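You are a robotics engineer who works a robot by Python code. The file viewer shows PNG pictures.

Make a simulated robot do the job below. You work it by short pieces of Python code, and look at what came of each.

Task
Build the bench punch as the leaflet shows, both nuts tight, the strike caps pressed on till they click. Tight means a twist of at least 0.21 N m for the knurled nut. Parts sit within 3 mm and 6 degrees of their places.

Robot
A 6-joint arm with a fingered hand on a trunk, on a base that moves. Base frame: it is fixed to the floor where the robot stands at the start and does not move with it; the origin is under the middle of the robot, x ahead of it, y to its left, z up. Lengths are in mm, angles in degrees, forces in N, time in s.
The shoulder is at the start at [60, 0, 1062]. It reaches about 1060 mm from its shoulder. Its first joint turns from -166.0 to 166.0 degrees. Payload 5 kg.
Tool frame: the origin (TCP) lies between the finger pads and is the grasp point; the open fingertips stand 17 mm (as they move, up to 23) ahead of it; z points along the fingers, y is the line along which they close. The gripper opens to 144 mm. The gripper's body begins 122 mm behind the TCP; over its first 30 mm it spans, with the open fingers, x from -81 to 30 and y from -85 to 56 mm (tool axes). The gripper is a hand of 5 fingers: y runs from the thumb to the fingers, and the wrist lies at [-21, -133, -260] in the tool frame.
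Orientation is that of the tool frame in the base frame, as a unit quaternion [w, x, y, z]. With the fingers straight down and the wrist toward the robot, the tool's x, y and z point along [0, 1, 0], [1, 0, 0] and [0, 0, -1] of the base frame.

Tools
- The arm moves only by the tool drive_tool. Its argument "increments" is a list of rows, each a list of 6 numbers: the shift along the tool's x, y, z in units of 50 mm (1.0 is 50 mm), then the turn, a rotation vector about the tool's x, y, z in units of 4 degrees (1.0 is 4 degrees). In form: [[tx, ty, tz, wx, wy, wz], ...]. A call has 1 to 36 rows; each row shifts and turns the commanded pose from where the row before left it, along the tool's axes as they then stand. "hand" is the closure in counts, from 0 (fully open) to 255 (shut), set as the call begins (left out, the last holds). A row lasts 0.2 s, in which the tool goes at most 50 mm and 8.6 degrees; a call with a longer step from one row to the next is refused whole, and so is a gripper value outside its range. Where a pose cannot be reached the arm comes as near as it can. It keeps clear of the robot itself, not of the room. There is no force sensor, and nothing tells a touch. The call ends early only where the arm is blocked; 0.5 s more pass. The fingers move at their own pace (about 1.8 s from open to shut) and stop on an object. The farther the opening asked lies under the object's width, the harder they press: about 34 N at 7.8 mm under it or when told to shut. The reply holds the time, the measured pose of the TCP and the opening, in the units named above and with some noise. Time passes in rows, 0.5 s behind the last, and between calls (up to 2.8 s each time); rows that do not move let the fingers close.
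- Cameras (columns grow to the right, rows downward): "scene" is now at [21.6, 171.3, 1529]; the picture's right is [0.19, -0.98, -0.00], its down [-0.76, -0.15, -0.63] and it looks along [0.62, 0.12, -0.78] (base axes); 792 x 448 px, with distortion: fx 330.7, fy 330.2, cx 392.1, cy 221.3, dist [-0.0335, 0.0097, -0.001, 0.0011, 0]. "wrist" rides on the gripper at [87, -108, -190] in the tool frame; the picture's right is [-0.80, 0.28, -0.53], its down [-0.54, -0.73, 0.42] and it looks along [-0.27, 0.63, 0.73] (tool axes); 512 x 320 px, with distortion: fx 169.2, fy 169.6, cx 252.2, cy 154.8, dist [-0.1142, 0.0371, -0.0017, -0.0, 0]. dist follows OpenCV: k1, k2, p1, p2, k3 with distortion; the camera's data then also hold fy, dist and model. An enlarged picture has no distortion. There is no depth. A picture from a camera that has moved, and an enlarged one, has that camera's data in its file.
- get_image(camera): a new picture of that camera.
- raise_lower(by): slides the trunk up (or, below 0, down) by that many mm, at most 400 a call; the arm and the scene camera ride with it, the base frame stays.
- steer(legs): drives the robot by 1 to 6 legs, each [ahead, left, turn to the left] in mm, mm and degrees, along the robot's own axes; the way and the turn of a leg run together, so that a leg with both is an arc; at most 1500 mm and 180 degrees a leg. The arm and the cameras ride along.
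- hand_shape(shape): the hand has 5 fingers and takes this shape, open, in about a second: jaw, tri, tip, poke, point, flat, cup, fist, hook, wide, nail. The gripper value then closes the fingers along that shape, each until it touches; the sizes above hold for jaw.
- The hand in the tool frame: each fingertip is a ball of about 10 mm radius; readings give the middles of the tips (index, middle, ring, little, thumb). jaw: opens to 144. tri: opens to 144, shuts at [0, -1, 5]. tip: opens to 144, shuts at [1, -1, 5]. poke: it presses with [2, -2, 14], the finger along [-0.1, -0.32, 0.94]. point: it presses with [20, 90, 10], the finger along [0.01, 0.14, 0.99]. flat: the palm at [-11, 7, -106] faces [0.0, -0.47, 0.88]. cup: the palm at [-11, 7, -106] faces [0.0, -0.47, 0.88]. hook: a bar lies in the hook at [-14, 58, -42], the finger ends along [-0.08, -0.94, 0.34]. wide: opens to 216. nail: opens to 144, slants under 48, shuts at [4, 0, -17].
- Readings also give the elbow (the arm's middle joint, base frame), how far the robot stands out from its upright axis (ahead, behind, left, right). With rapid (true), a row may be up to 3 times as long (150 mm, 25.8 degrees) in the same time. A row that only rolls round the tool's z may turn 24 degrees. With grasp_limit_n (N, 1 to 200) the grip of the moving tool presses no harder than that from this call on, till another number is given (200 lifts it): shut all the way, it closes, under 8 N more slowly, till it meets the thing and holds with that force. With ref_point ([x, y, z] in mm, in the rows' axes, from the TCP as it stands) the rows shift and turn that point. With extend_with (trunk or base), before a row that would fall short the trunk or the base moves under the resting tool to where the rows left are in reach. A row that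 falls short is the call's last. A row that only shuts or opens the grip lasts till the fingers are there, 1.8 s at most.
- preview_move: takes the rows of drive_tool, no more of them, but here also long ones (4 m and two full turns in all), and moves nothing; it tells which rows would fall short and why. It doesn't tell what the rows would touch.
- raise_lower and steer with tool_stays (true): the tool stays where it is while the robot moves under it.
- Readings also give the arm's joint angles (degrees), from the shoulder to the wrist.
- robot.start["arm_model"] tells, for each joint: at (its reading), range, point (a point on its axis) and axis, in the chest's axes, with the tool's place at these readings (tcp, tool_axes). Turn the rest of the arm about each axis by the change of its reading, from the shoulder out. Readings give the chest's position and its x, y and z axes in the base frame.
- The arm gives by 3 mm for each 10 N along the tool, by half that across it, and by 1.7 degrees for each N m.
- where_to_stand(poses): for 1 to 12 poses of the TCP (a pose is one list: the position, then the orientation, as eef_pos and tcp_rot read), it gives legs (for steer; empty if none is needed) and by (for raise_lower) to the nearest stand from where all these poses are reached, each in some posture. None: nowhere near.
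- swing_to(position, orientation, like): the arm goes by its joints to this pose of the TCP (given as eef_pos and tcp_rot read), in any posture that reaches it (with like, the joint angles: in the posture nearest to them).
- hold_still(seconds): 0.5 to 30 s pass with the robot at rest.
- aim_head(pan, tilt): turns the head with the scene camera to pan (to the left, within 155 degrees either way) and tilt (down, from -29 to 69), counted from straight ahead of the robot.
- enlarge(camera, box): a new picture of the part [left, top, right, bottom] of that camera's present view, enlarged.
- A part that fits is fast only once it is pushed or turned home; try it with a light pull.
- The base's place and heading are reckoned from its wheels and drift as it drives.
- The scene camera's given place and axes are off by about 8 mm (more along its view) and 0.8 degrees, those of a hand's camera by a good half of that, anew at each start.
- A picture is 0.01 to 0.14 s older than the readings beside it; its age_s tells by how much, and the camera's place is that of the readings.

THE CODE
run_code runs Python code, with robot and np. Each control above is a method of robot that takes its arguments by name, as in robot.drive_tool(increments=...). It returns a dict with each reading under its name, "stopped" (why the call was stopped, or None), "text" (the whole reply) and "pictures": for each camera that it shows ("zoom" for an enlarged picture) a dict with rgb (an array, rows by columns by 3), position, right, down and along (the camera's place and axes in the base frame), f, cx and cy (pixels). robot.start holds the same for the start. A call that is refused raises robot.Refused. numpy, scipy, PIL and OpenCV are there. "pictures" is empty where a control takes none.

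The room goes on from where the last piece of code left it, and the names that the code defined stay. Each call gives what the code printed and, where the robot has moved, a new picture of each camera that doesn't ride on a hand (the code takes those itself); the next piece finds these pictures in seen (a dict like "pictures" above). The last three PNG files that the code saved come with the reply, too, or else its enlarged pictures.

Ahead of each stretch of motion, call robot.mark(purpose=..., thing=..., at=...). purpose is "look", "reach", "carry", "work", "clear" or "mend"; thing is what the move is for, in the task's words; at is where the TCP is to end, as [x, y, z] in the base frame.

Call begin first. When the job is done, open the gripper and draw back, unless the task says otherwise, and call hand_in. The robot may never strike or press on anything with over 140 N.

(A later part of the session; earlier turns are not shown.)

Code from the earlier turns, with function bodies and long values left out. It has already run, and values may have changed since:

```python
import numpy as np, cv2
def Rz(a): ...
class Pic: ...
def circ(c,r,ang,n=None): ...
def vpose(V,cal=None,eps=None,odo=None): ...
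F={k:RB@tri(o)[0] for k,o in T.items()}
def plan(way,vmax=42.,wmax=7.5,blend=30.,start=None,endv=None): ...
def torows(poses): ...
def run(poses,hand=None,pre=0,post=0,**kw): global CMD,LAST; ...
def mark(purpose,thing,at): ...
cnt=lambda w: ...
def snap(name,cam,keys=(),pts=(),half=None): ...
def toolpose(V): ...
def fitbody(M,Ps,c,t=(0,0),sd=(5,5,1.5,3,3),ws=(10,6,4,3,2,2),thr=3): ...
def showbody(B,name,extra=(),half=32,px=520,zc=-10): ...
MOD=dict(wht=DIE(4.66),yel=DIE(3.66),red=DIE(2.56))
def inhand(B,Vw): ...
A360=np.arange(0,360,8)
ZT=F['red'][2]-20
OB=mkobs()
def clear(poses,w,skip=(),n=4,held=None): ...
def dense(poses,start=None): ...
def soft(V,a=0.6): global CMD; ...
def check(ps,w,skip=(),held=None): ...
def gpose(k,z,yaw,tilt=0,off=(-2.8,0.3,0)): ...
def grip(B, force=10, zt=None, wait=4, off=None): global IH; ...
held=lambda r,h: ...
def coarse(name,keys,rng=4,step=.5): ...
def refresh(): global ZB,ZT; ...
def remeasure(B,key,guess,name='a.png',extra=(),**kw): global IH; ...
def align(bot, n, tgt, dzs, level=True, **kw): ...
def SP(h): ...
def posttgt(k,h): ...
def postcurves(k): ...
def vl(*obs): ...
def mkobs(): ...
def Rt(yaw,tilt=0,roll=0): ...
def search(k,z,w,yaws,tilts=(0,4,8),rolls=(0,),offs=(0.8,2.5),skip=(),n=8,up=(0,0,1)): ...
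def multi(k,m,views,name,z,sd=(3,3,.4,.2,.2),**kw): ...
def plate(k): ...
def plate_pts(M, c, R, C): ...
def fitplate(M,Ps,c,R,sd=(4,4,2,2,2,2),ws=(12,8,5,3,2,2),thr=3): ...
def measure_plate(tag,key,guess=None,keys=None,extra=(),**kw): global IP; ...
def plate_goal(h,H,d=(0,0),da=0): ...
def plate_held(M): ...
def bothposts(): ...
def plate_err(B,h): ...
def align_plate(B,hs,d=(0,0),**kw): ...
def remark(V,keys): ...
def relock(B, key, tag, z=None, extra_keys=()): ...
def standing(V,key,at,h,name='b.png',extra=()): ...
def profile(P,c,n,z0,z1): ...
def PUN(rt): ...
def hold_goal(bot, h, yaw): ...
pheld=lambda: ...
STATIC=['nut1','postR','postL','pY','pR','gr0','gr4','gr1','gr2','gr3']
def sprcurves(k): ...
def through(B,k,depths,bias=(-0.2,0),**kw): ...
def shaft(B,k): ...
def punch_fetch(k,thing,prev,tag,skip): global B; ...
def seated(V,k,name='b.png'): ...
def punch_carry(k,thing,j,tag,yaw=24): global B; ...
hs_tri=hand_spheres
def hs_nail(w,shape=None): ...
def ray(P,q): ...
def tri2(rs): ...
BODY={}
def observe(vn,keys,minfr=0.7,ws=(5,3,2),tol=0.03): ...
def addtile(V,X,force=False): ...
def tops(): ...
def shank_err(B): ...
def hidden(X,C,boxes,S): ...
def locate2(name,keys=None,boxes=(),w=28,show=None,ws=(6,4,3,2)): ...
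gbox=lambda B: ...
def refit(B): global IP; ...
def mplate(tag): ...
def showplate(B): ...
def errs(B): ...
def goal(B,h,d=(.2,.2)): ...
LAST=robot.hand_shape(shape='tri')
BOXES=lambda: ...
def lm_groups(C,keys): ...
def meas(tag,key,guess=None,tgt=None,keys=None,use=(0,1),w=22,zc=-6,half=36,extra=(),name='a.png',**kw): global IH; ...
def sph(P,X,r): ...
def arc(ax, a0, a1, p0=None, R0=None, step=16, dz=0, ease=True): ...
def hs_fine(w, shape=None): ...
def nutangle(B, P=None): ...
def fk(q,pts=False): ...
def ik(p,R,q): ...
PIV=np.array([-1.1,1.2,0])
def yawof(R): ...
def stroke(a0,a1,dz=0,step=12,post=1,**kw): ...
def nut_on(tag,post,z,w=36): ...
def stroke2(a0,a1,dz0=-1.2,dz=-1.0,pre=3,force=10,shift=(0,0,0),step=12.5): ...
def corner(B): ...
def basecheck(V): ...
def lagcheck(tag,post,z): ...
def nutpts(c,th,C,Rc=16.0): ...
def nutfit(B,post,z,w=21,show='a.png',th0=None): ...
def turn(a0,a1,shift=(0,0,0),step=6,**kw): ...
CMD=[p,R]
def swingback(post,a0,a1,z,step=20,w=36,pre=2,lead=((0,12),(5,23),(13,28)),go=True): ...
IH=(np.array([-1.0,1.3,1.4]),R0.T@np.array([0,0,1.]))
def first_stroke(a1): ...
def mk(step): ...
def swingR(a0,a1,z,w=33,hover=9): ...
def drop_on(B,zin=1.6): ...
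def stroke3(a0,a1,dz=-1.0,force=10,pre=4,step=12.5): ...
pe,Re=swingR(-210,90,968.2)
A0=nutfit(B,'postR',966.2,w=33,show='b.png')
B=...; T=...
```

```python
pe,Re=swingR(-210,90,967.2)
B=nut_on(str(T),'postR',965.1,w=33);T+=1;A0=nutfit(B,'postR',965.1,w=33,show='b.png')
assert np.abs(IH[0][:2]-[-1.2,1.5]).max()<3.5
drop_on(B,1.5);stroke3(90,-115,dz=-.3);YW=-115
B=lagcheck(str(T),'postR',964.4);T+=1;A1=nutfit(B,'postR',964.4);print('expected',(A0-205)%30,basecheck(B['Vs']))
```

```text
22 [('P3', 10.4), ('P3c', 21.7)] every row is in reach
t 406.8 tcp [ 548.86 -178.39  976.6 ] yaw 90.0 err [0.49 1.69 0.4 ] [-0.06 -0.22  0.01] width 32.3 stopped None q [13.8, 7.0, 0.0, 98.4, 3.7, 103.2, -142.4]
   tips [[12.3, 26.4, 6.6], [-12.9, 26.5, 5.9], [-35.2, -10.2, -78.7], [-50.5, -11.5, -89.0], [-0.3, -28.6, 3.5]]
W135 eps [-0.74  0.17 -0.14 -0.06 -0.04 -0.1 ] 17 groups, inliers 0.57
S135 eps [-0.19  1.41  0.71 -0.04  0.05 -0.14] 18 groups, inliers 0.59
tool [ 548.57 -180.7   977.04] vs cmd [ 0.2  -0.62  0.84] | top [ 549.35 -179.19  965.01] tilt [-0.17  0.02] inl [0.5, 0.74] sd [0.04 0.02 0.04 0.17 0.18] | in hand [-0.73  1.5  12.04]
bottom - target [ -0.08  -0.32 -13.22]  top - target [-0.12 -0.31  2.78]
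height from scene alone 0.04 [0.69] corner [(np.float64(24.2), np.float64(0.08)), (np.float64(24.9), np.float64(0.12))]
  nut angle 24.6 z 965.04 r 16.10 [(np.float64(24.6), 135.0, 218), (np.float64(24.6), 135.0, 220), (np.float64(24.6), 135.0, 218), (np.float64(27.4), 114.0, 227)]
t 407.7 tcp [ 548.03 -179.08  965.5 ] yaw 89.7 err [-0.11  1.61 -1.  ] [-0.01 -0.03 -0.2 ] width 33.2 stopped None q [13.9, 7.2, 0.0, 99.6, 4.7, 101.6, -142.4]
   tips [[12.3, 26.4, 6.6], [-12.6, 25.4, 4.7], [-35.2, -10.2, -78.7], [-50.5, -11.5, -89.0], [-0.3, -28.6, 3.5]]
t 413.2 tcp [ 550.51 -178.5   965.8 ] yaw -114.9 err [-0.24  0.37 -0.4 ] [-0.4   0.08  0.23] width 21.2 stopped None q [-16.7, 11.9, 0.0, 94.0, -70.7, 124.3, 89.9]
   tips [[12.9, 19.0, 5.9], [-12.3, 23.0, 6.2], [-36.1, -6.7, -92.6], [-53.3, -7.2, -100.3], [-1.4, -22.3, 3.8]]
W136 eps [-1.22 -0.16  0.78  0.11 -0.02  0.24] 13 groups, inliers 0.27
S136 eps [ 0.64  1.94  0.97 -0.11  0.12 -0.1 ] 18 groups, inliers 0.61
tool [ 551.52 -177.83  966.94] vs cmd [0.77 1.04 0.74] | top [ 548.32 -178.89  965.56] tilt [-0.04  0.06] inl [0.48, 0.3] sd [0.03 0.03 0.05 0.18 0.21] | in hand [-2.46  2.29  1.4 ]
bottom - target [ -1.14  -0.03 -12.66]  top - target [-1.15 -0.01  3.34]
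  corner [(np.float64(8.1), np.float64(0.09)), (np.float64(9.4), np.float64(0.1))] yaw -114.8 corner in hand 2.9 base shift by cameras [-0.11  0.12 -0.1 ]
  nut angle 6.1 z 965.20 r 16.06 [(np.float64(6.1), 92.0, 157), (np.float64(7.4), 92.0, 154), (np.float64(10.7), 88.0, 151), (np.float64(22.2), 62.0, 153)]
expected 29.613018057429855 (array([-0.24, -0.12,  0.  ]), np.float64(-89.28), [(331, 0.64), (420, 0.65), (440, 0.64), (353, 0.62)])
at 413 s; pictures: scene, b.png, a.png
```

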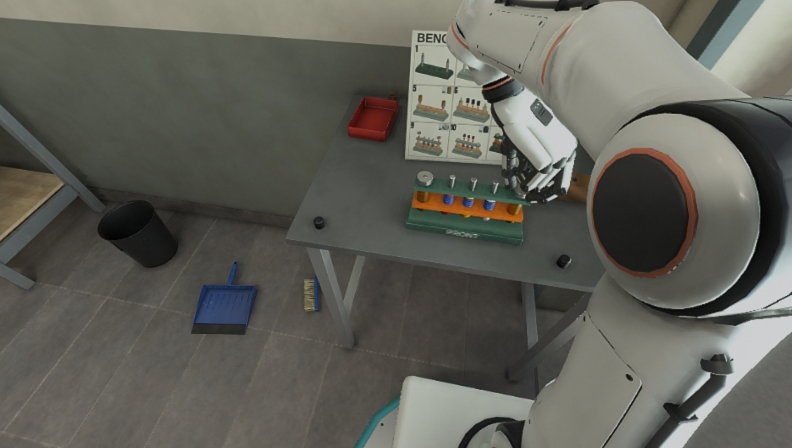

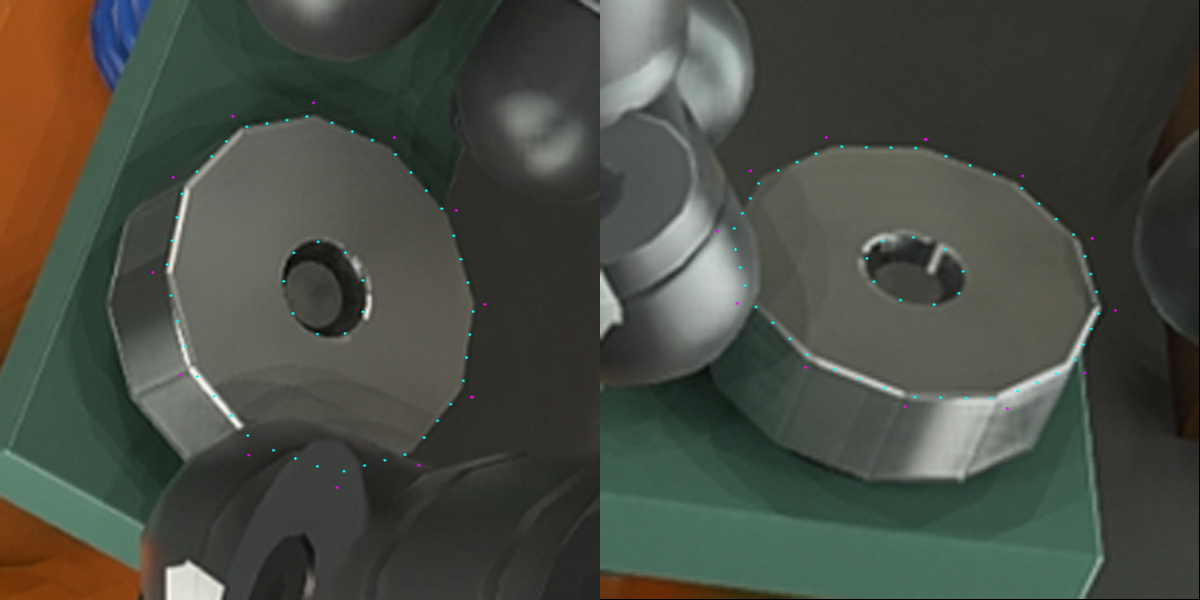

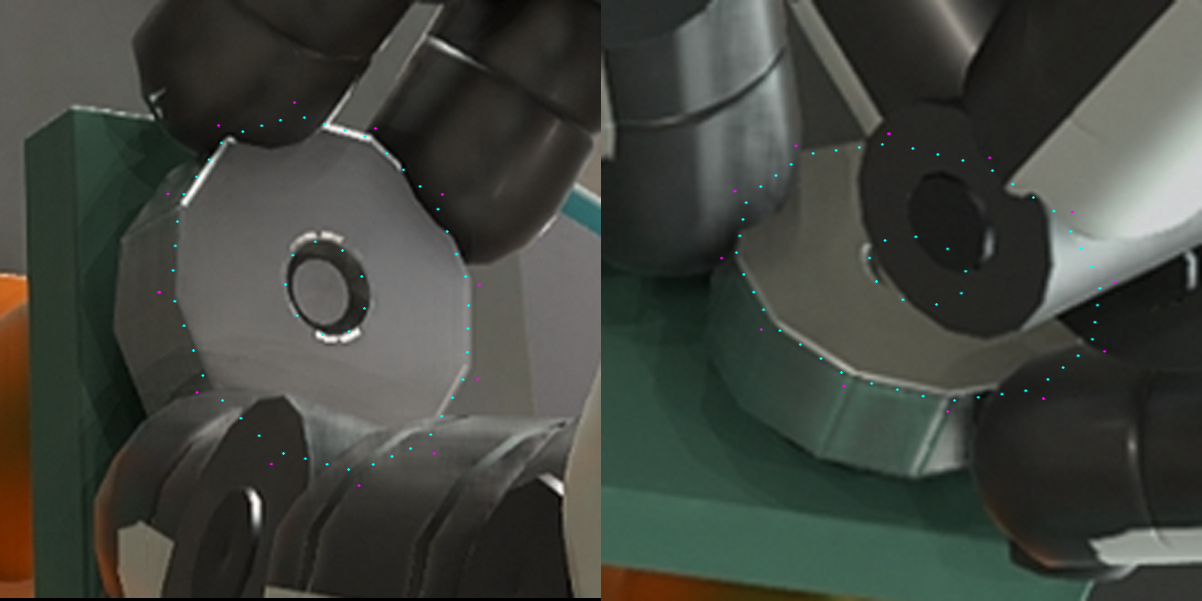

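```python
A0=8.0
def twist(n,**kw):
    global YW,T,A0,B
    p,R=CMD;ps=arc(p+R@PIV,YW,YW-n,step=6);sh=kw.pop('shift',np.zeros(3));ps=[(q+sh,Q) for q,Q in ps]
    t=robot.preview_move(increments=torows(ps))['text'].split('\n')[0];assert t.startswith('every'),t
    mark('work','second knurled nut',ps[-1][0]);run(ps,post=1,**kw);YW-=n
    B=lagcheck(str(T),'postR',964.4);T+=1;A1=nutfit(B,'postR',964.5);dA=(A0-A1+6)%30-6;A0=A1;bc=basecheck(B['Vs']);print('  nut turned %.1f of %d'%(dA,n),bc[:2])
twist(16,pre=2,hand=255,grasp_limit_n=18,shift=CMD[1]@np.array([-.8,.5,0])+[0,0,-.4])
```

```text
t 414.6 tcp [ 551.14 -178.61  964.2 ] yaw -130.9 err [ 1.21  0.81 -1.6 ] [-0.48  0.05  0.27] width 21.7 stopped None q [-14.0, 16.4, 0.0, 88.1, -71.7, 135.1, 94.2]
   tips [[13.0, 18.2, 5.0], [-13.1, 21.7, 5.8], [-36.1, -6.7, -92.6], [-53.3, -7.2, -100.3], [-1.4, -22.3, 3.8]]
W137 eps [-0.76 -0.34 -0.5   0.25 -0.03  0.44] 14 groups, inliers 0.54
S137 eps [ 0.47  1.67  0.75 -0.1   0.09 -0.09] 17 groups, inliers 0.62
tool [ 552.94 -179.    966.26] vs cmd [3.01 0.42 0.46] | top [ 549.   -179.3   964.27] tilt [0.16 0.01] inl [0.48, 0.31] sd [0.03 0.03 0.04 0.2  0.22] | in hand [-2.81  2.77  2.02]
bottom - target [ -0.52  -0.43 -13.96]  top - target [-0.48 -0.42  2.04]
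  corner [(np.float64(25.4), np.float64(0.09)), (np.float64(21.7), np.float64(0.06))] yaw -130.2 corner in hand 5.6 base shift by cameras [-0.1   0.09 -0.09]
  nut angle 24.1 z 964.60 r 15.96 [(np.float64(24.1), 61.0, 136), (np.float64(24.6), 61.0, 136), (np.float64(24.6), 59.0, 136), (np.float64(29.5), 47.0, 130)]
  nut turned 13.9 of 16 (array([-0.11, -0.12, -0.  ]), np.float64(-89.26))
at 415 s; pictures: scene, a.png
```

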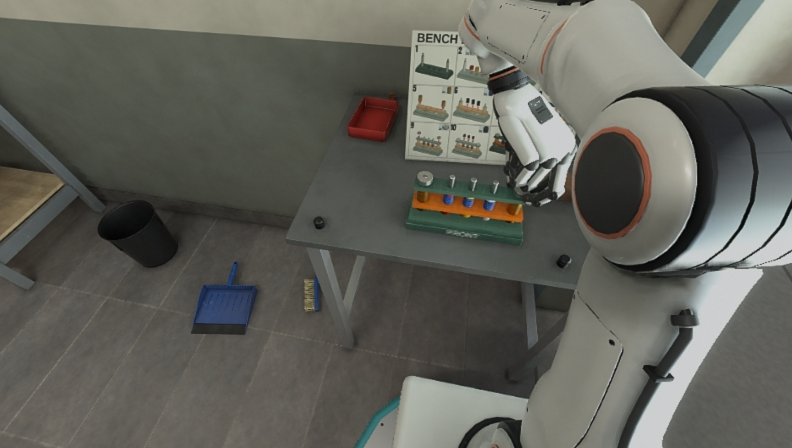

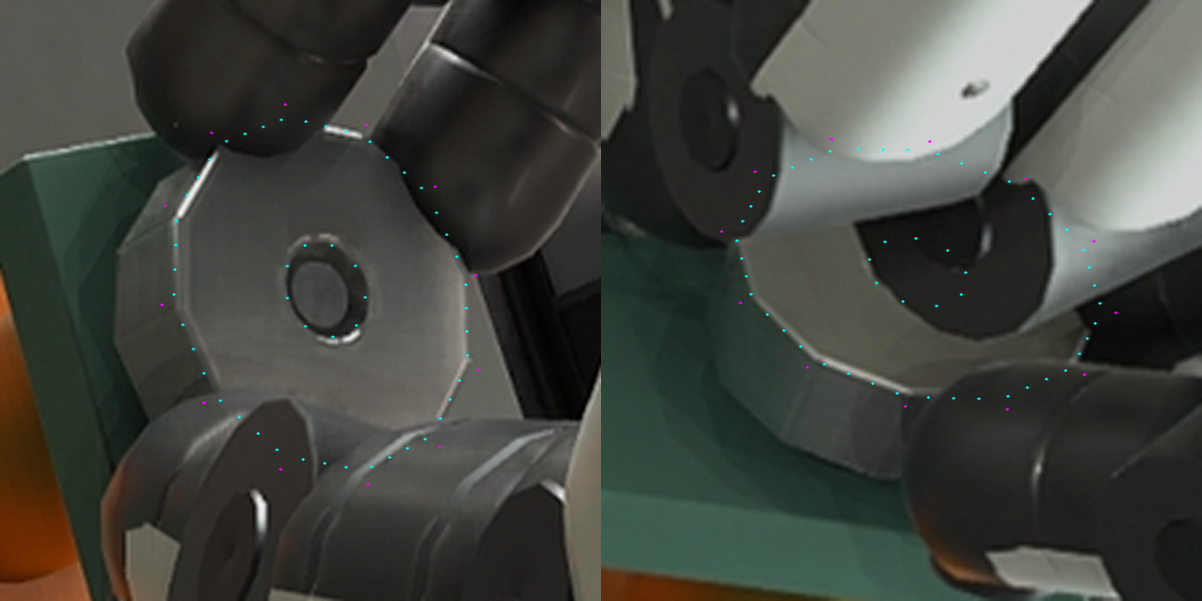

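```python
twist(16,shift=CMD[1]@np.array([-.6,.6,0]))
```

```text
t 415.8 tcp [ 550.97 -179.54  964.6 ] yaw -146.8 err [ 1.9   0.39 -1.21] [ 0.   -0.01  0.32] width 21.1 stopped None q [-10.7, 20.1, 0.0, 83.0, -71.8, 145.1, 98.7]
   tips [[12.9, 16.5, 4.6], [-13.1, 21.3, 4.7], [-36.1, -6.7, -92.6], [-53.3, -7.2, -100.3], [-1.5, -21.6, 3.5]]
W138 eps [ 0.69 -0.47 -0.07  0.01  0.17  0.05] 16 groups, inliers 0.46
S138 eps [ 0.59  1.61  1.   -0.1   0.11 -0.1 ] 18 groups, inliers 0.60
tool [ 552.77 -179.97  965.95] vs cmd [ 3.7  -0.04  0.15] | top [ 549.44 -179.24  964.45] tilt [-0.04  0.12] inl [0.49, 0.45] sd [0.03 0.02 0.04 0.2  0.21] | in hand [-2.42  2.38  1.54]
bottom - target [ -0.03  -0.4  -13.78]  top - target [-0.04 -0.37  2.22]
  corner [(np.float64(11.2), np.float64(0.03)), (np.float64(11.8), np.float64(0.07))] yaw -146.7 corner in hand 7.9 base shift by cameras [-0.1   0.11 -0.1 ]
  nut angle 13.0 z 964.25 r 16.00 [(np.float64(13.0), 68.0, 129), (np.float64(12.4), 64.0, 130), (np.float64(12.4), 64.0, 130), (np.float64(3.6), 48.0, 134)]
  nut turned 11.2 of 16 (array([-0.15, -0.11, -0.  ]), np.float64(-89.29))
at 416 s; pictures: scene, a.png
```

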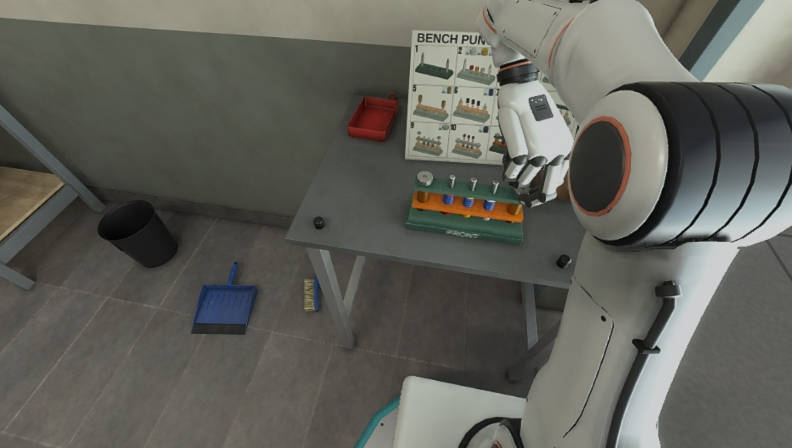

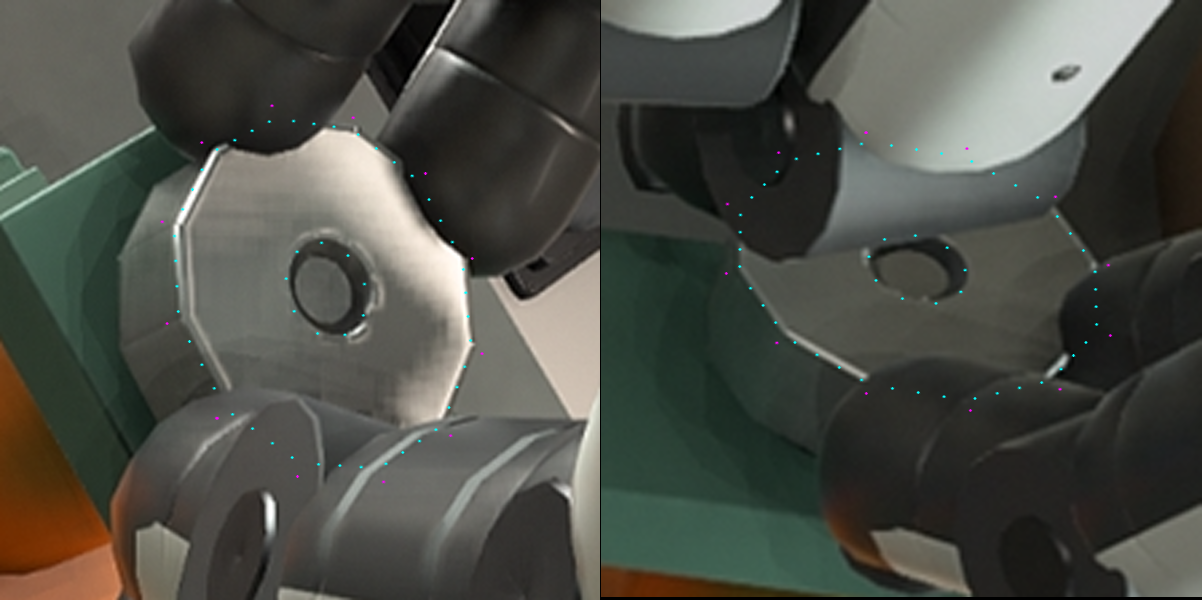

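```python
twist(16)
```

```text
t 416.9 tcp [ 550.32 -180.1   965.3 ] yaw -162.5 err [ 1.39  0.26 -0.51] [-0.39  0.3   0.65] width 20.5 stopped None q [-7.5, 22.9, 0.0, 79.1, -71.1, 153.1, 104.9]
   tips [[12.5, 16.2, 5.4], [-13.1, 21.3, 4.7], [-36.1, -6.7, -92.6], [-53.3, -7.2, -100.3], [-3.0, -22.7, 3.6]]
W139 eps [-0.1   0.24 -1.26 -0.09  0.06  0.54] 17 groups, inliers 0.49
S139 eps [ 0.73  1.71  0.98 -0.1   0.12 -0.09] 18 groups, inliers 0.60
tool [ 552.25 -181.04  965.55] vs cmd [ 3.32 -0.68 -0.26] | top [ 549.66 -179.13  964.28] tilt [-0.2  0.1] inl [0.32, 0.62] sd [0.03 0.03 0.03 0.19 0.2 ] | in hand [-2.62  1.86  1.29]
bottom - target [  0.24  -0.28 -13.95]  top - target [ 0.18 -0.25  2.05]
  corner [(np.float64(1.0), np.float64(0.08)), (np.float64(0.1), np.float64(0.1))] yaw -162.0 corner in hand 13.0 base shift by cameras [-0.1   0.12 -0.09]
  nut angle 0.2 z 964.19 r 15.94 [(np.float64(0.2), 67.0, 119), (np.float64(0.3), 66.0, 118), (np.float64(0.2), 65.0, 119), (np.float64(12.2), 38.0, 114)]
  nut turned 12.8 of 16 (array([-0.22, -0.11, -0.  ]), np.float64(-89.3))
at 417 s; pictures: scene, a.png
```

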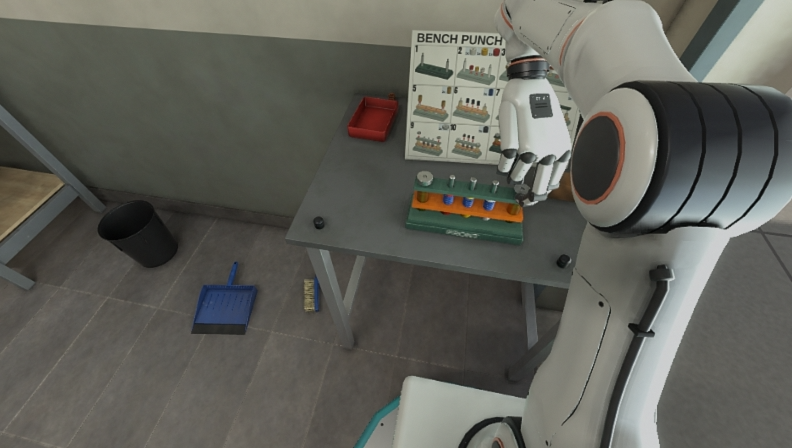

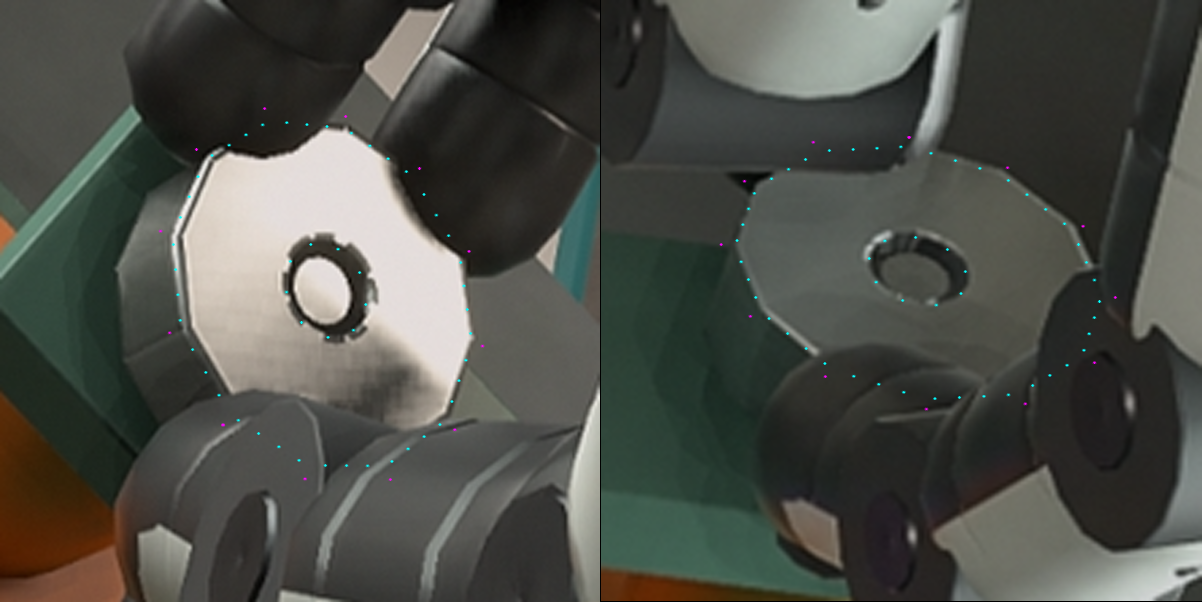

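```python
twist(11)
```

```text
t 417.9 tcp [ 549.99 -180.49  965.7 ] yaw -173.6 err [ 1.22  0.14 -0.11] [-0.06  0.3   0.57] width 20.5 stopped None q [-4.8, 23.9, 0.0, 77.7, -67.4, 155.5, 111.9]
   tips [[13.0, 17.0, 4.4], [-13.1, 21.3, 4.7], [-36.1, -6.7, -92.6], [-53.3, -7.2, -100.3], [-2.7, -21.6, 3.5]]
W140 eps [ 0.5  -0.57  0.1  -0.02  0.04  0.32] 16 groups, inliers 0.60
S140 eps [ 0.58  1.74  1.02 -0.1   0.1  -0.09] 17 groups, inliers 0.58
tool [ 552.13 -182.01  965.95] vs cmd [ 3.36 -1.37  0.14] | top [ 549.68 -179.11  964.17] tilt [-0.05  0.02] inl [0.37, 0.4] sd [0.04 0.03 0.04 0.22 0.21] | in hand [-3.16  2.08  1.8 ]
bottom - target [  0.22  -0.24 -14.05]  top - target [ 0.2  -0.23  1.95]
  corner [(np.float64(24.3), np.float64(0.03)), (np.float64(24.9), np.float64(0.06))] yaw -173.2 corner in hand 17.5 base shift by cameras [-0.1   0.1  -0.09]
  nut angle 22.3 z 964.31 r 15.98 [(np.float64(22.3), 66.0, 119), (np.float64(22.2), 64.0, 119), (np.float64(22.7), 61.0, 118), (np.float64(4.0), 39.0, 115)]
  nut turned 7.9 of 11 (array([-0.2 , -0.12,  0.  ]), np.float64(-89.31))
at 418 s; pictures: scene, a.png
```

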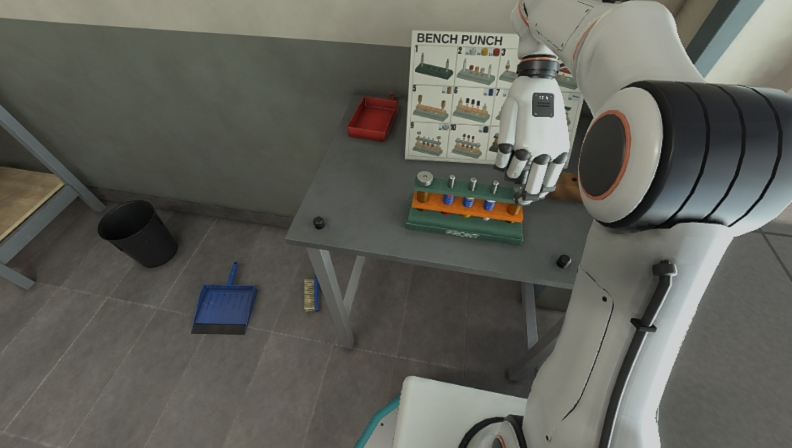

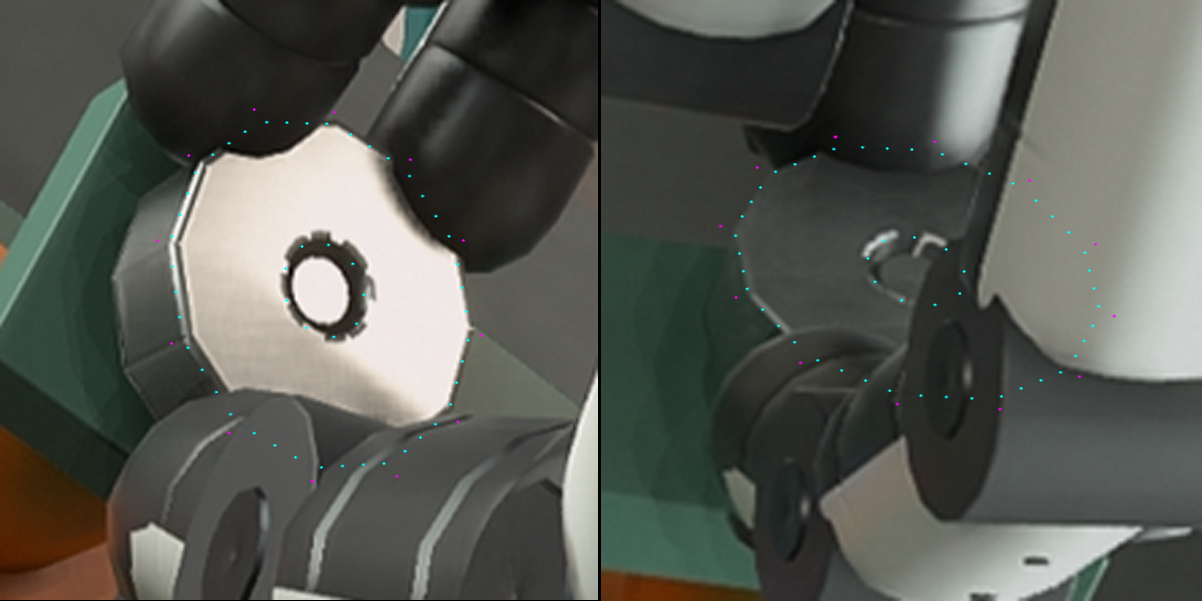

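```python
twist(12)
```

```text
t 419.0 tcp [ 549.29 -182.61  965.8 ] yaw 174.9 err [ 0.75 -1.73 -0.01] [-0.18 -0.14  1.02] width 20.6 stopped None q [-2.2, 24.0, 0.0, 77.4, -60.4, 154.3, 122.6]
   tips [[13.3, 16.4, 4.8], [-13.1, 21.3, 4.7], [-36.1, -6.7, -92.6], [-53.3, -7.2, -100.3], [-2.7, -21.6, 3.5]]
W141 eps [ 0.48  0.25 -0.97 -0.1   0.05  0.04] 11 groups, inliers 0.58
S141 eps [ 0.66  1.72  0.87 -0.11  0.1  -0.09] 17 groups, inliers 0.60
tool [ 550.61 -182.88  964.66] vs cmd [ 2.07 -2.   -1.15] | top [ 548.46 -179.06  962.94] tilt [0.04 0.08] inl [0.49, 0.24] sd [0.04 0.03 0.05 0.24 0.22] | in hand [-3.61  2.48  1.72]
bottom - target [ -1.03  -0.21 -15.28]  top - target [-1.02 -0.18  0.72]
  corner [(np.float64(14.5), np.float64(0.05)), (np.float64(23.5), np.float64(0.06))] yaw 174.9 corner in hand 19.6 base shift by cameras [-0.11  0.1  -0.09]
  nut angle 13.4 z 964.12 r 15.84 [(np.float64(13.4), 58.0, 92), (np.float64(14.1), 57.0, 92), (np.float64(13.1), 56.0, 92), (np.float64(8.1), 44.0, 92)]
  nut turned 8.8 of 12 (array([-0.18, -0.14, -0.  ]), np.float64(-89.31))
at 419 s; pictures: scene, a.png
```

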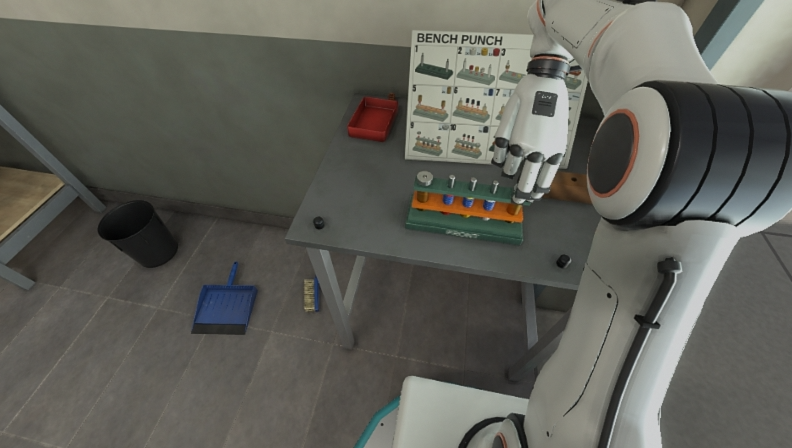

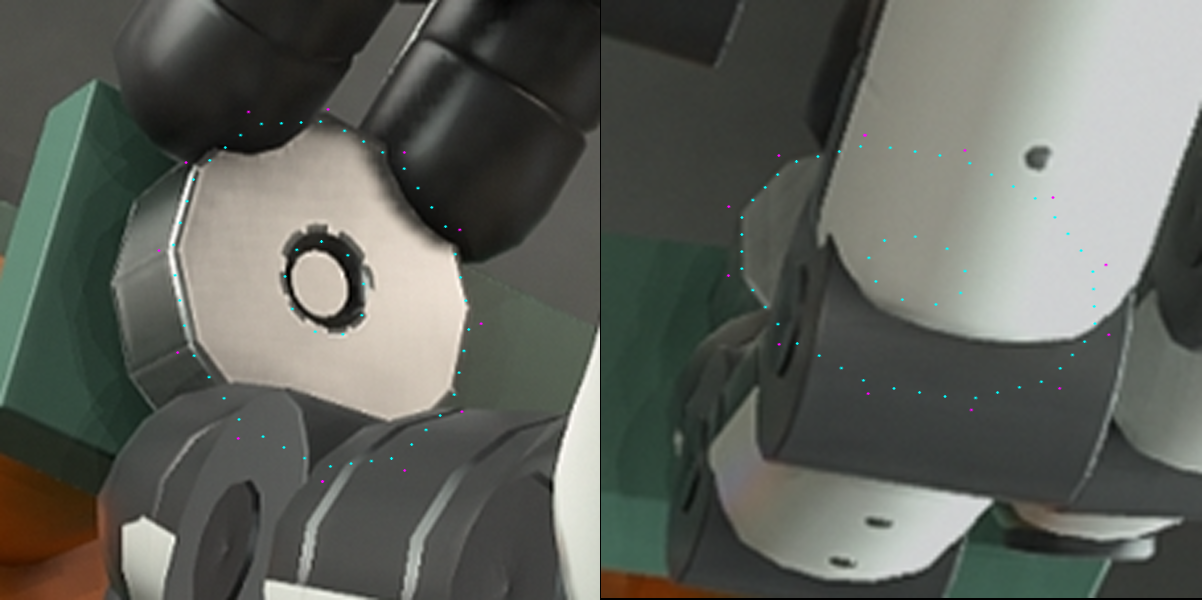

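```python
OB['nR']=('cyl',F['postR'][:2].copy(),16.2,ZT,964.6)
hand_spheres=hs_tri
search('cap1',ZT+20,24,range(-60,61,15),tilts=(0,),offs=(1.5,),n=9)
hand_spheres=hs_fine
Vs=B['Vs'];
soft(B['Vw'],0.6);p,R=CMD;roll=lambda Q,a:Q@Rz(-a);a0=yawof(R)-360;print(a0)
c=F['postR'][:2]
ps=[(np.r_[(p[:2]+c)/2,p[2]+4],roll(R,2)),(np.r_[c,974.],roll(R,10))];Q=ps[-1][1]
ps+=[(ps[-1][0],roll(Q,(-150-a0-10)*x)) for x in (.5,1)];Q=ps[-1][1]
ps+=[(np.r_[c,h],roll(Q,8.4*i)) for i,h in ((1,982),(2,991),(3,998))];Q=ps[-1][1]
ps+=[(ps[-1][0],roll(Q,x)) for x in (16,35,54,70)]
gC,RC=gpose('cap1',ZT+20.5,0,off=(-0.7,1.5,0))
ps+=plan([(np.r_[gC[:2]+[12,20],985],Rt(-25)),(gC+[0,0,70],RC),(gC+[0,0,24],RC)],vmax=30,wmax=7.7,blend=25,start=ps[-1])
print(len(ps),clear(dense(ps),33,skip=['nR','postR','postRs','lR','grIn']),clear(dense(ps[9:],start=ps[8]),33),robot.preview_move(increments=torows(ps+[(gC,RC)]))['text'])
print(max(np.linalg.norm(r[3:])*4 for r in torows(ps)[11:]))
```

```text
(-30, 0, 0, 1.5, [('base', 71.6), ('grIn', 85.4), ('orIn', 87.0)])
(-45, 0, 0, 1.5, [('base', 69.8), ('grIn', 83.9), ('nR', 90.0)])
(-15, 0, 0, 1.5, [('base', 65.9), ('grIn', 78.1), ('orIn', 81.0)])
(-60, 0, 0, 1.5, [('base', 61.5), ('grIn', 72.2), ('P3', 77.2)])
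(0, 0, 0, 1.5, [('base', 60.0), ('grIn', 67.4), ('orIn', 69.7)])
(15, 0, 0, 1.5, [('base', 51.4), ('grIn', 58.0), ('orIn', 58.8)])
(30, 0, 0, 1.5, [('base', 43.8), ('grIn', 50.6), ('orIn', 51.0)])
(45, 0, 0, 1.5, [('base', 39.0), ('grIn', 48.0), ('orIn', 48.0)])
(60, 0, 0, 1.5, [('base', 38.7), ('grIn', 50.0), ('orIn', 50.4)])
-185.4967137209534
21 [('cap1', 13.1), ('P3', 15.0), ('P3c', 30.5), ('s3', 36.8)] [('cap1', 13.1), ('P3', 15.1), ('nR', 18.7), ('postRs', 27.5)] would fall short: row 16, 17, 18, 19 (row 16: the arm would meet the robot's body; short by 11.0 mm and 5.0 degrees; another posture of the arm reaches the last pose; with extend_with the robot looks for a place from which the rows are in reach)
fingertips at the last pose, as now bent (base frame): [[560.0, -7.0, 858.0], [576.0, -27.0, 858.0], [564.0, -61.0, 956.0], [571.0, -76.0, 963.0], [533.0, -38.0, 859.0]]
7.9046783746847185
at 419 s; pictures: scene
```

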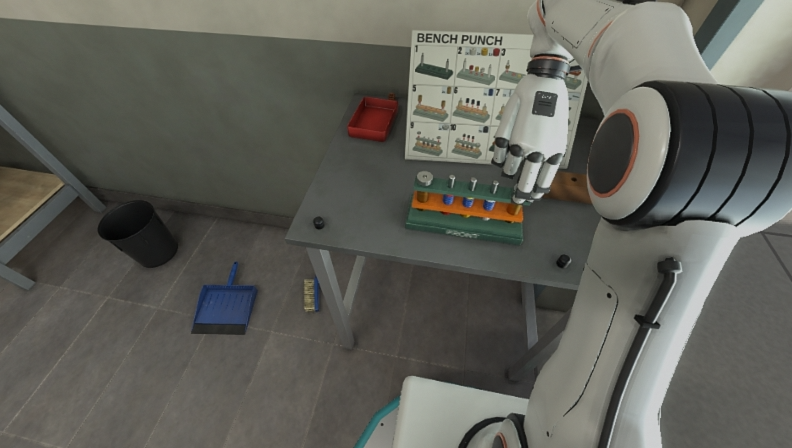

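```python
base=ps[:7];Q=base[-1][1];y0=yawof(Q);print(y0)
for yw in (-50,-60,-70,-80):
    gC,RC=gpose('cap1',ZT+20.5,yw,off=(-0.7,1.5,0))
    ps=base+[(base[-1][0],roll(Q,x)) for x in (14,28)]
    ps=ps+plan([(np.r_[gC[:2]+[12,20],990],None),(gC+[0,0,70],RC),(gC+[0,0,24],RC)],vmax=32,wmax=7.7,blend=25,start=ps[-1])
    g2,R2=np.r_[F['T3'][:2],1002],Rt(-20)
    p2=plan([(gC+[0,0,60],None),(np.r_[gC[:2]+[20,30],1000],None),(g2+[0,0,15],R2),(g2,R2)],start=(gC,RC))
    print(yw,len(ps),clear(dense(ps[7:],start=ps[6]),33,n=3),robot.preview_move(increments=torows(ps+[(gC,RC)]))['text'].split('\n')[0],'|',robot.preview_move(increments=torows(ps[:]+[(gC,RC)]+p2[::2]+p2[-1:]))['text'].split('\n')[0])
```

```text
-124.80013988381481
-50 21 [('cap1', 13.1), ('P3', 15.2), ('nR', 15.4)] every row is in reach | every row is in reach
-60 20 [('cap1', 13.1), ('P3', 15.2), ('nR', 15.3)] every row is in reach | every row is in reach
-70 19 [('cap1', 13.1), ('P3', 15.2), ('nR', 15.3)] every row is in reach | every row is in reach
-80 18 [('cap1', 13.1), ('P3', 15.2), ('nR', 15.3)] every row is in reach | every row is in reach
at 419 s; pictures: scene
```

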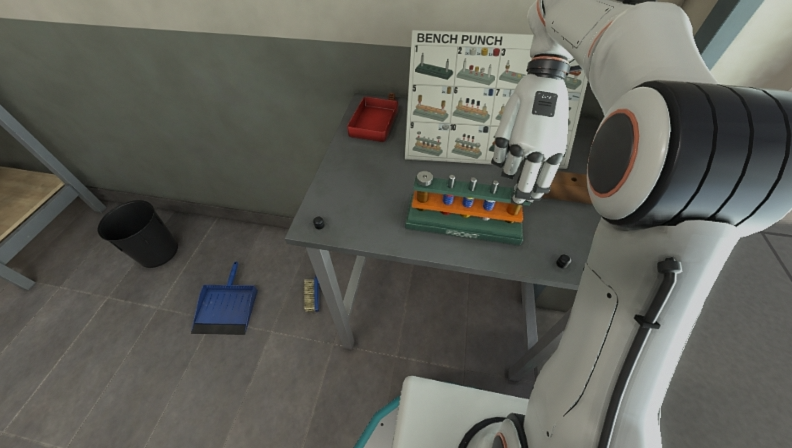

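```python
gC,RC=gpose('cap1',ZT+20.5,-60,off=(-0.7,1.5,0))
ps=base+[(base[-1][0],roll(Q,x)) for x in (14,28)]
ps=ps+plan([(np.r_[gC[:2]+[12,20],990],None),(gC+[0,0,70],RC),(gC+[0,0,14],RC)],vmax=32,wmax=7.7,blend=25,start=ps[-1])
print(clear(dense(ps),36,skip=['nR','postR','postRs','lR','grIn']),robot.preview_move(increments=torows(ps))['text'].split('\n')[0])
mark('clear','second knurled nut',ps[6][0]);run(ps[:7],hand=cnt(36),pre=2) if False else None
mark('reach','strike cap',gC);run(ps,hand=cnt(36),pre=2,post=2)
F['nR']=np.r_[F['postR'][:2],964.4];BODY['nR']=BODY['nL'];STATIC[:]=['cap2','T1','T2','T3','nL','nR']
B=meas(str(T),'cap',guess=F['cap1']+[0,0,2],w=36,zc=-10,sd=(3,3,.3,.3,.3));T+=1
addtile(B['Vs'],np.r_[F['postR'][:2],960],True);b={'Vw':B['Vw'],'Vs':B['Vs'],'Ps':[Pic(B['Vs']['tiles'][-1],*vpose(B['Vs']))]};nutfit(b,'postR',964.3,show='b.png')
```

```text
[('cap1', 8.4), ('P3', 14.3), ('P3c', 31.1), ('s3', 37.3)] every row is in reach
t 425.5 tcp [ 472.24 -286.48  877.6 ] yaw -60.6 err [-2.8   3.2   0.74] [-0.23  0.11 -0.65] width 38.0 stopped None q [-2.9, -19.2, 0.0, 139.3, -60.1, 59.5, 73.7]
   tips [[11.0, 27.8, 4.8], [-13.1, 28.2, 5.6], [-35.0, -9.9, -79.0], [-50.8, -12.1, -86.9], [0.5, -29.9, 4.2]]
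W142 eps [-0.56 -0.35 -0.3  -0.02  0.04 -0.06] 6 groups, inliers 0.53
S142 eps [ 0.41  1.66  0.7  -0.07  0.09 -0.12] 18 groups, inliers 0.69
tool [ 473.3  -285.94  877.29] vs cmd [-1.74  3.74  0.43] | top [ 474.86 -291.5   863.35] tilt [0.23 0.25] inl [0.5, 0.44] sd [0.03 0.04 0.06 0.16 0.17] | in hand [-1.3   5.61 13.95]
  nut angle 14.0 z 964.56 r 16.10 [(np.float64(14.0), 32.0, 54), (np.float64(14.4), 28.0, 53), (np.float64(15.6), 24.0, 53), (np.float64(0.4), 18.0, 57)]
at 425 s; pictures: scene, a.png, b.png
```

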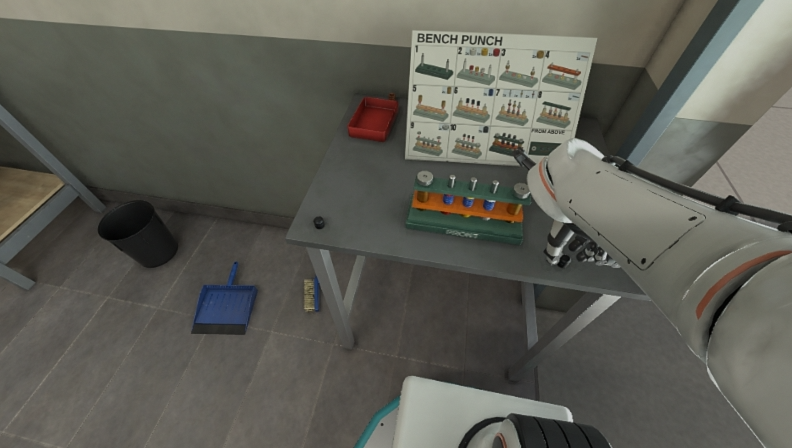

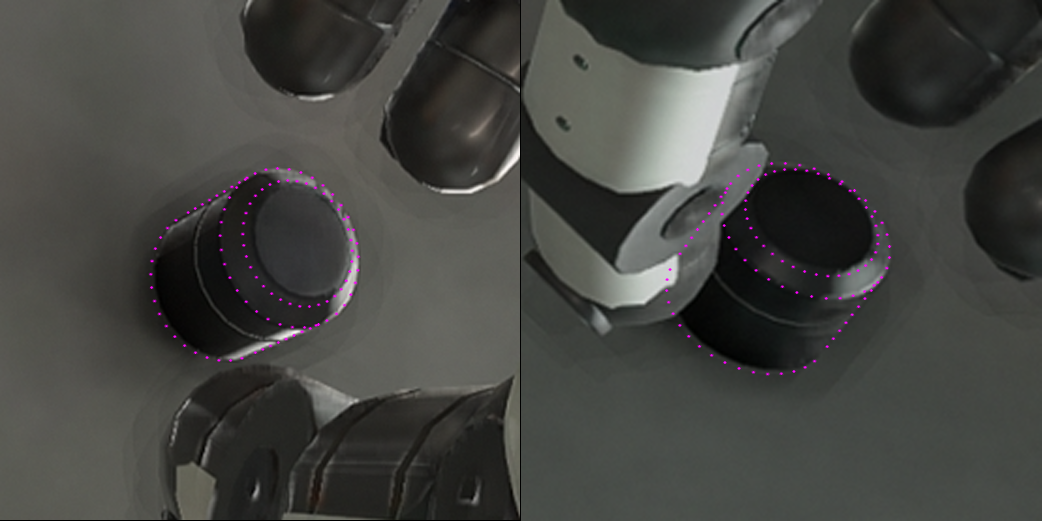

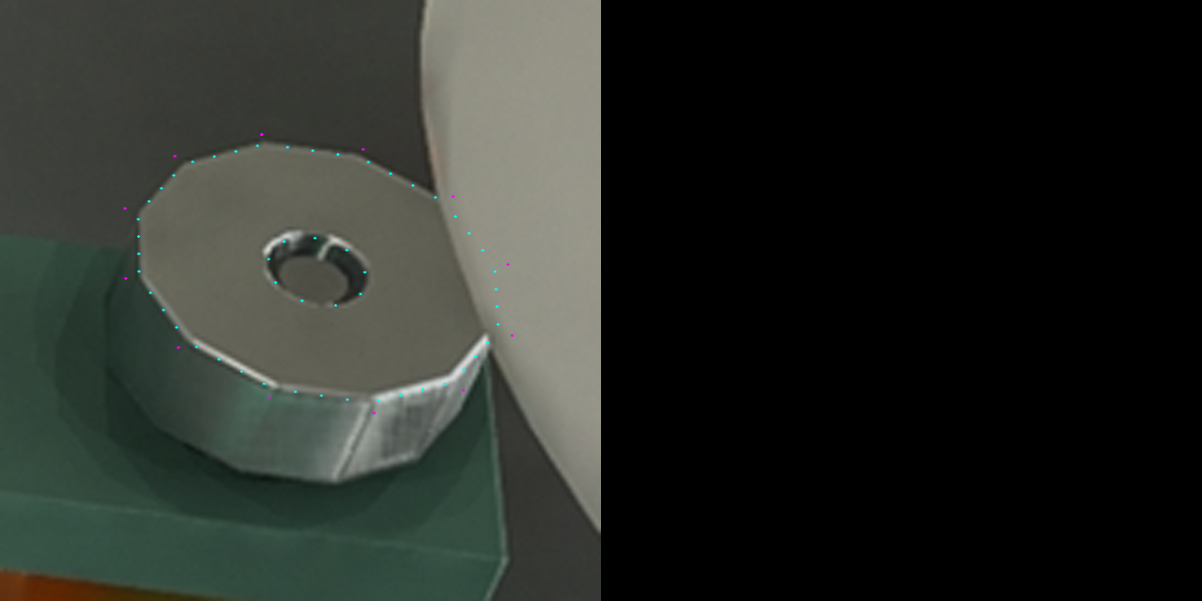

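```python
c0=B['c'].copy()
for nm,z,rs,kind in (('top',1,(7.2,7.5,7.8,8.1),'all'),('ring',-2,(10.6,10.8,11,11.2),'all'),('groove',-10,(10.8,11),'near'),('bottom',-21.3,(10.6,10.8,11),'near')):
    for r in rs:
        b=fitbody({'c':[(0,r,kind)],'l':[]},B['Ps'],c0+[0,0,z],sd=(.3,.3,2,.05,.05),ws=(4,3,2,2),thr=1.5);print(nm,r,b['c']-[c0[0],c0[1],ZT],b['inl'])
```

```text
top 7.2 [ 0.23  0.46 22.72] [0.56, 0.5]
top 7.5 [-0.04  0.17 22.5 ] [0.68, 0.42]
top 7.8 [-0.38  0.45 22.53] [0.46, 0.69]
top 8.1 [-0.13  0.11 22.01] [0.54, 0.71]
ring 10.6 [-0.01  0.13 18.62] [0.42, 0.44]
ring 10.8 [-0.2  -0.13 18.78] [0.61, 0.62]
ring 11 [-0.1  -0.07 18.76] [0.82, 0.54]
ring 11.2 [-0.16 -0.25 18.13] [0.58, 0.44]
groove 10.8 [-0.12  0.25 11.73] [0.82, 0.58]
groove 11 [-0.06  0.02 11.72] [0.76, 0.58]
bottom 10.6 [-0.13 -0.02 -0.24] [0.73, 0.61]
bottom 10.8 [-0.12 -0.1  -0.02] [0.76, 0.76]
bottom 11 [-0.14 -0.11  0.31] [0.79, 0.73]
at 425 s; pictures: none, as the robot has not moved
```

```python
MOD['cap']={'c':[(0,7.85,'all'),(-3.4,10.95,'all'),(-10.4,10.95,'near'),(-22.1,10.85,'near')],'l':[(-21,-4.5,11)],'h':22.1}
b=fitbody(MOD['cap'],B['Ps'],np.r_[c0[:2],ZT+22.1],sd=(2,2,.3,.3,.3),thr=2);print(b['c'],b['inl']);IH=inhand(b,B['Vw']);print(IH)
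OFFC=np.array([-0.9,1.6,-2.0])
def cap_grab(B,k,j,yaw,out=None):
    global IH
    soft(B['Vw'],1.0);p,R=CMD;d=IH[0]-OFFC;q=p+R@d;h=p[2]-q[2]
    ps0=[(np.r_[q[:2],q[2]+h*f],R) for f in (.75,.3,.07,0)]
    mark('reach','strike cap',q);run(ps0,post=1)
    Vw=snap('Wg'+k,'wrist');addtile(Vw,F[k],True);Pw=Pic(Vw['tiles'][-1],*vpose(Vw));pp,RR=toolpose(Vw)
    b=fitbody(MOD['cap'],[Pw],np.r_[F[k][:2],ZT+22.1],sd=(3,3,.5,.3,.3),thr=2);IH=inhand(b,Vw);print('in hand',IH[0],b['inl']);showbody(b,'b.png')
    d=IH[0]-OFFC;d[2]=0;assert np.linalg.norm(d)<4
    d*=.8;IH=(np.r_[OFFC[:2],IH[0][2]],IH[1]);q=q+R@d
    run([(q,R)],post=4,hand=255,grasp_limit_n=10);assert 6<LAST['width']<17
    OB.pop(k)
cap_grab(B,'cap1','3',-50)
p=CMD[0];g,R=hold_goal(F['T3']+[0,0,5],22.1,-50)
ps=plan([(p+[0,0,70],None),(np.r_[p[:2]+[15,35],1010],None),(np.r_[g[:2],1022],R),(g,R)],blend=25,vmax=36)
print(len(ps),clear(dense(ps),12,held=held(11,22),n=5));t=robot.preview_move(increments=torows(ps))['text'].split('\n')[0];print(t);assert t.startswith('every')
mark('carry','strike cap',g);run(ps,post=2)
B=meas(str(T),'cap',tgt=F['T3'],keys=['cap2','T1','T2','nL','nR'],w=12,zc=-14,extra=[circ(F['T3'],6,A360[::2])],sd=(3,3,2,4,4),thr=2);T+=1
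```

```text
[ 474.71 -291.54  864.5 ] [0.54, 0.53]
(array([-1.46,  5.58, 12.8 ]), array([-0.01, -0.  , -1.  ]))
t 426.7 tcp [ 473.82 -292.13  862.9 ] yaw -60.6 err [-0.87 -2.42  0.4 ] [-0.08 -0.15 -0.02] width 38.0 stopped None q [-2.3, -17.4, 0.0, 140.3, -60.9, 56.7, 76.6]
   tips [[11.0, 27.8, 4.8], [-13.1, 28.2, 5.6], [-35.0, -9.9, -79.0], [-50.8, -12.1, -86.9], [0.5, -29.9, 4.2]]
in hand [-1.14  1.56 -1.87] [0.56]
t 429.0 tcp [ 473.74 -292.08  863.  ] yaw -60.6 err [-0.77 -2.3   0.5 ] [-0.08 -0.15 -0.02] width 13.5 stopped None q [-2.3, -17.4, 0.0, 140.3, -60.9, 56.8, 76.6]
   tips [[12.6, 12.6, 6.0], [-13.7, 15.0, 5.8], [-35.4, -10.1, -86.4], [-51.3, -11.2, -94.1], [-0.5, -21.3, 3.9]]
10 [('P3', -1.7), ('P2', 18.9), ('nR', 23.5), ('grIn', 23.7), ('postRs', 33.3)]
every row is in reach
t 431.8 tcp [ 548.62 -124.9   998.1 ] yaw -49.7 err [ 0.53 -1.01 -0.09] [ 0.46 -0.28  0.27] width 13.5 stopped None q [-24.2, -10.3, 0.0, 114.0, -61.8, 82.1, 62.5]
   tips [[12.0, 12.6, 5.1], [-12.7, 13.2, 5.2], [-35.2, -5.7, -92.8], [-53.7, -8.2, -99.7], [-0.5, -21.3, 3.9]]
W143 eps [-0.34 -0.07 -0.16 -0.05 -0.15  0.07] 15 groups, inliers 0.39
S143 eps [ 0.75  1.31  0.56 -0.05  0.1  -0.1 ] 17 groups, inliers 0.66
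tool [ 548.18 -124.55  998.38] vs cmd [ 0.09 -0.66  0.19] | top [ 547.34 -125.61 1001.27] tilt [-1.03 -0.94] inl [0.51, 0.39] sd [0.03 0.04 0.04 0.17 0.2 ] | in hand [-1.31  0.27 -2.89]
bottom - target [-0.69  0.44  6.21]  top - target [-1.09  0.07 28.3 ]
at 432 s; pictures: scene, b.png, a.png
```

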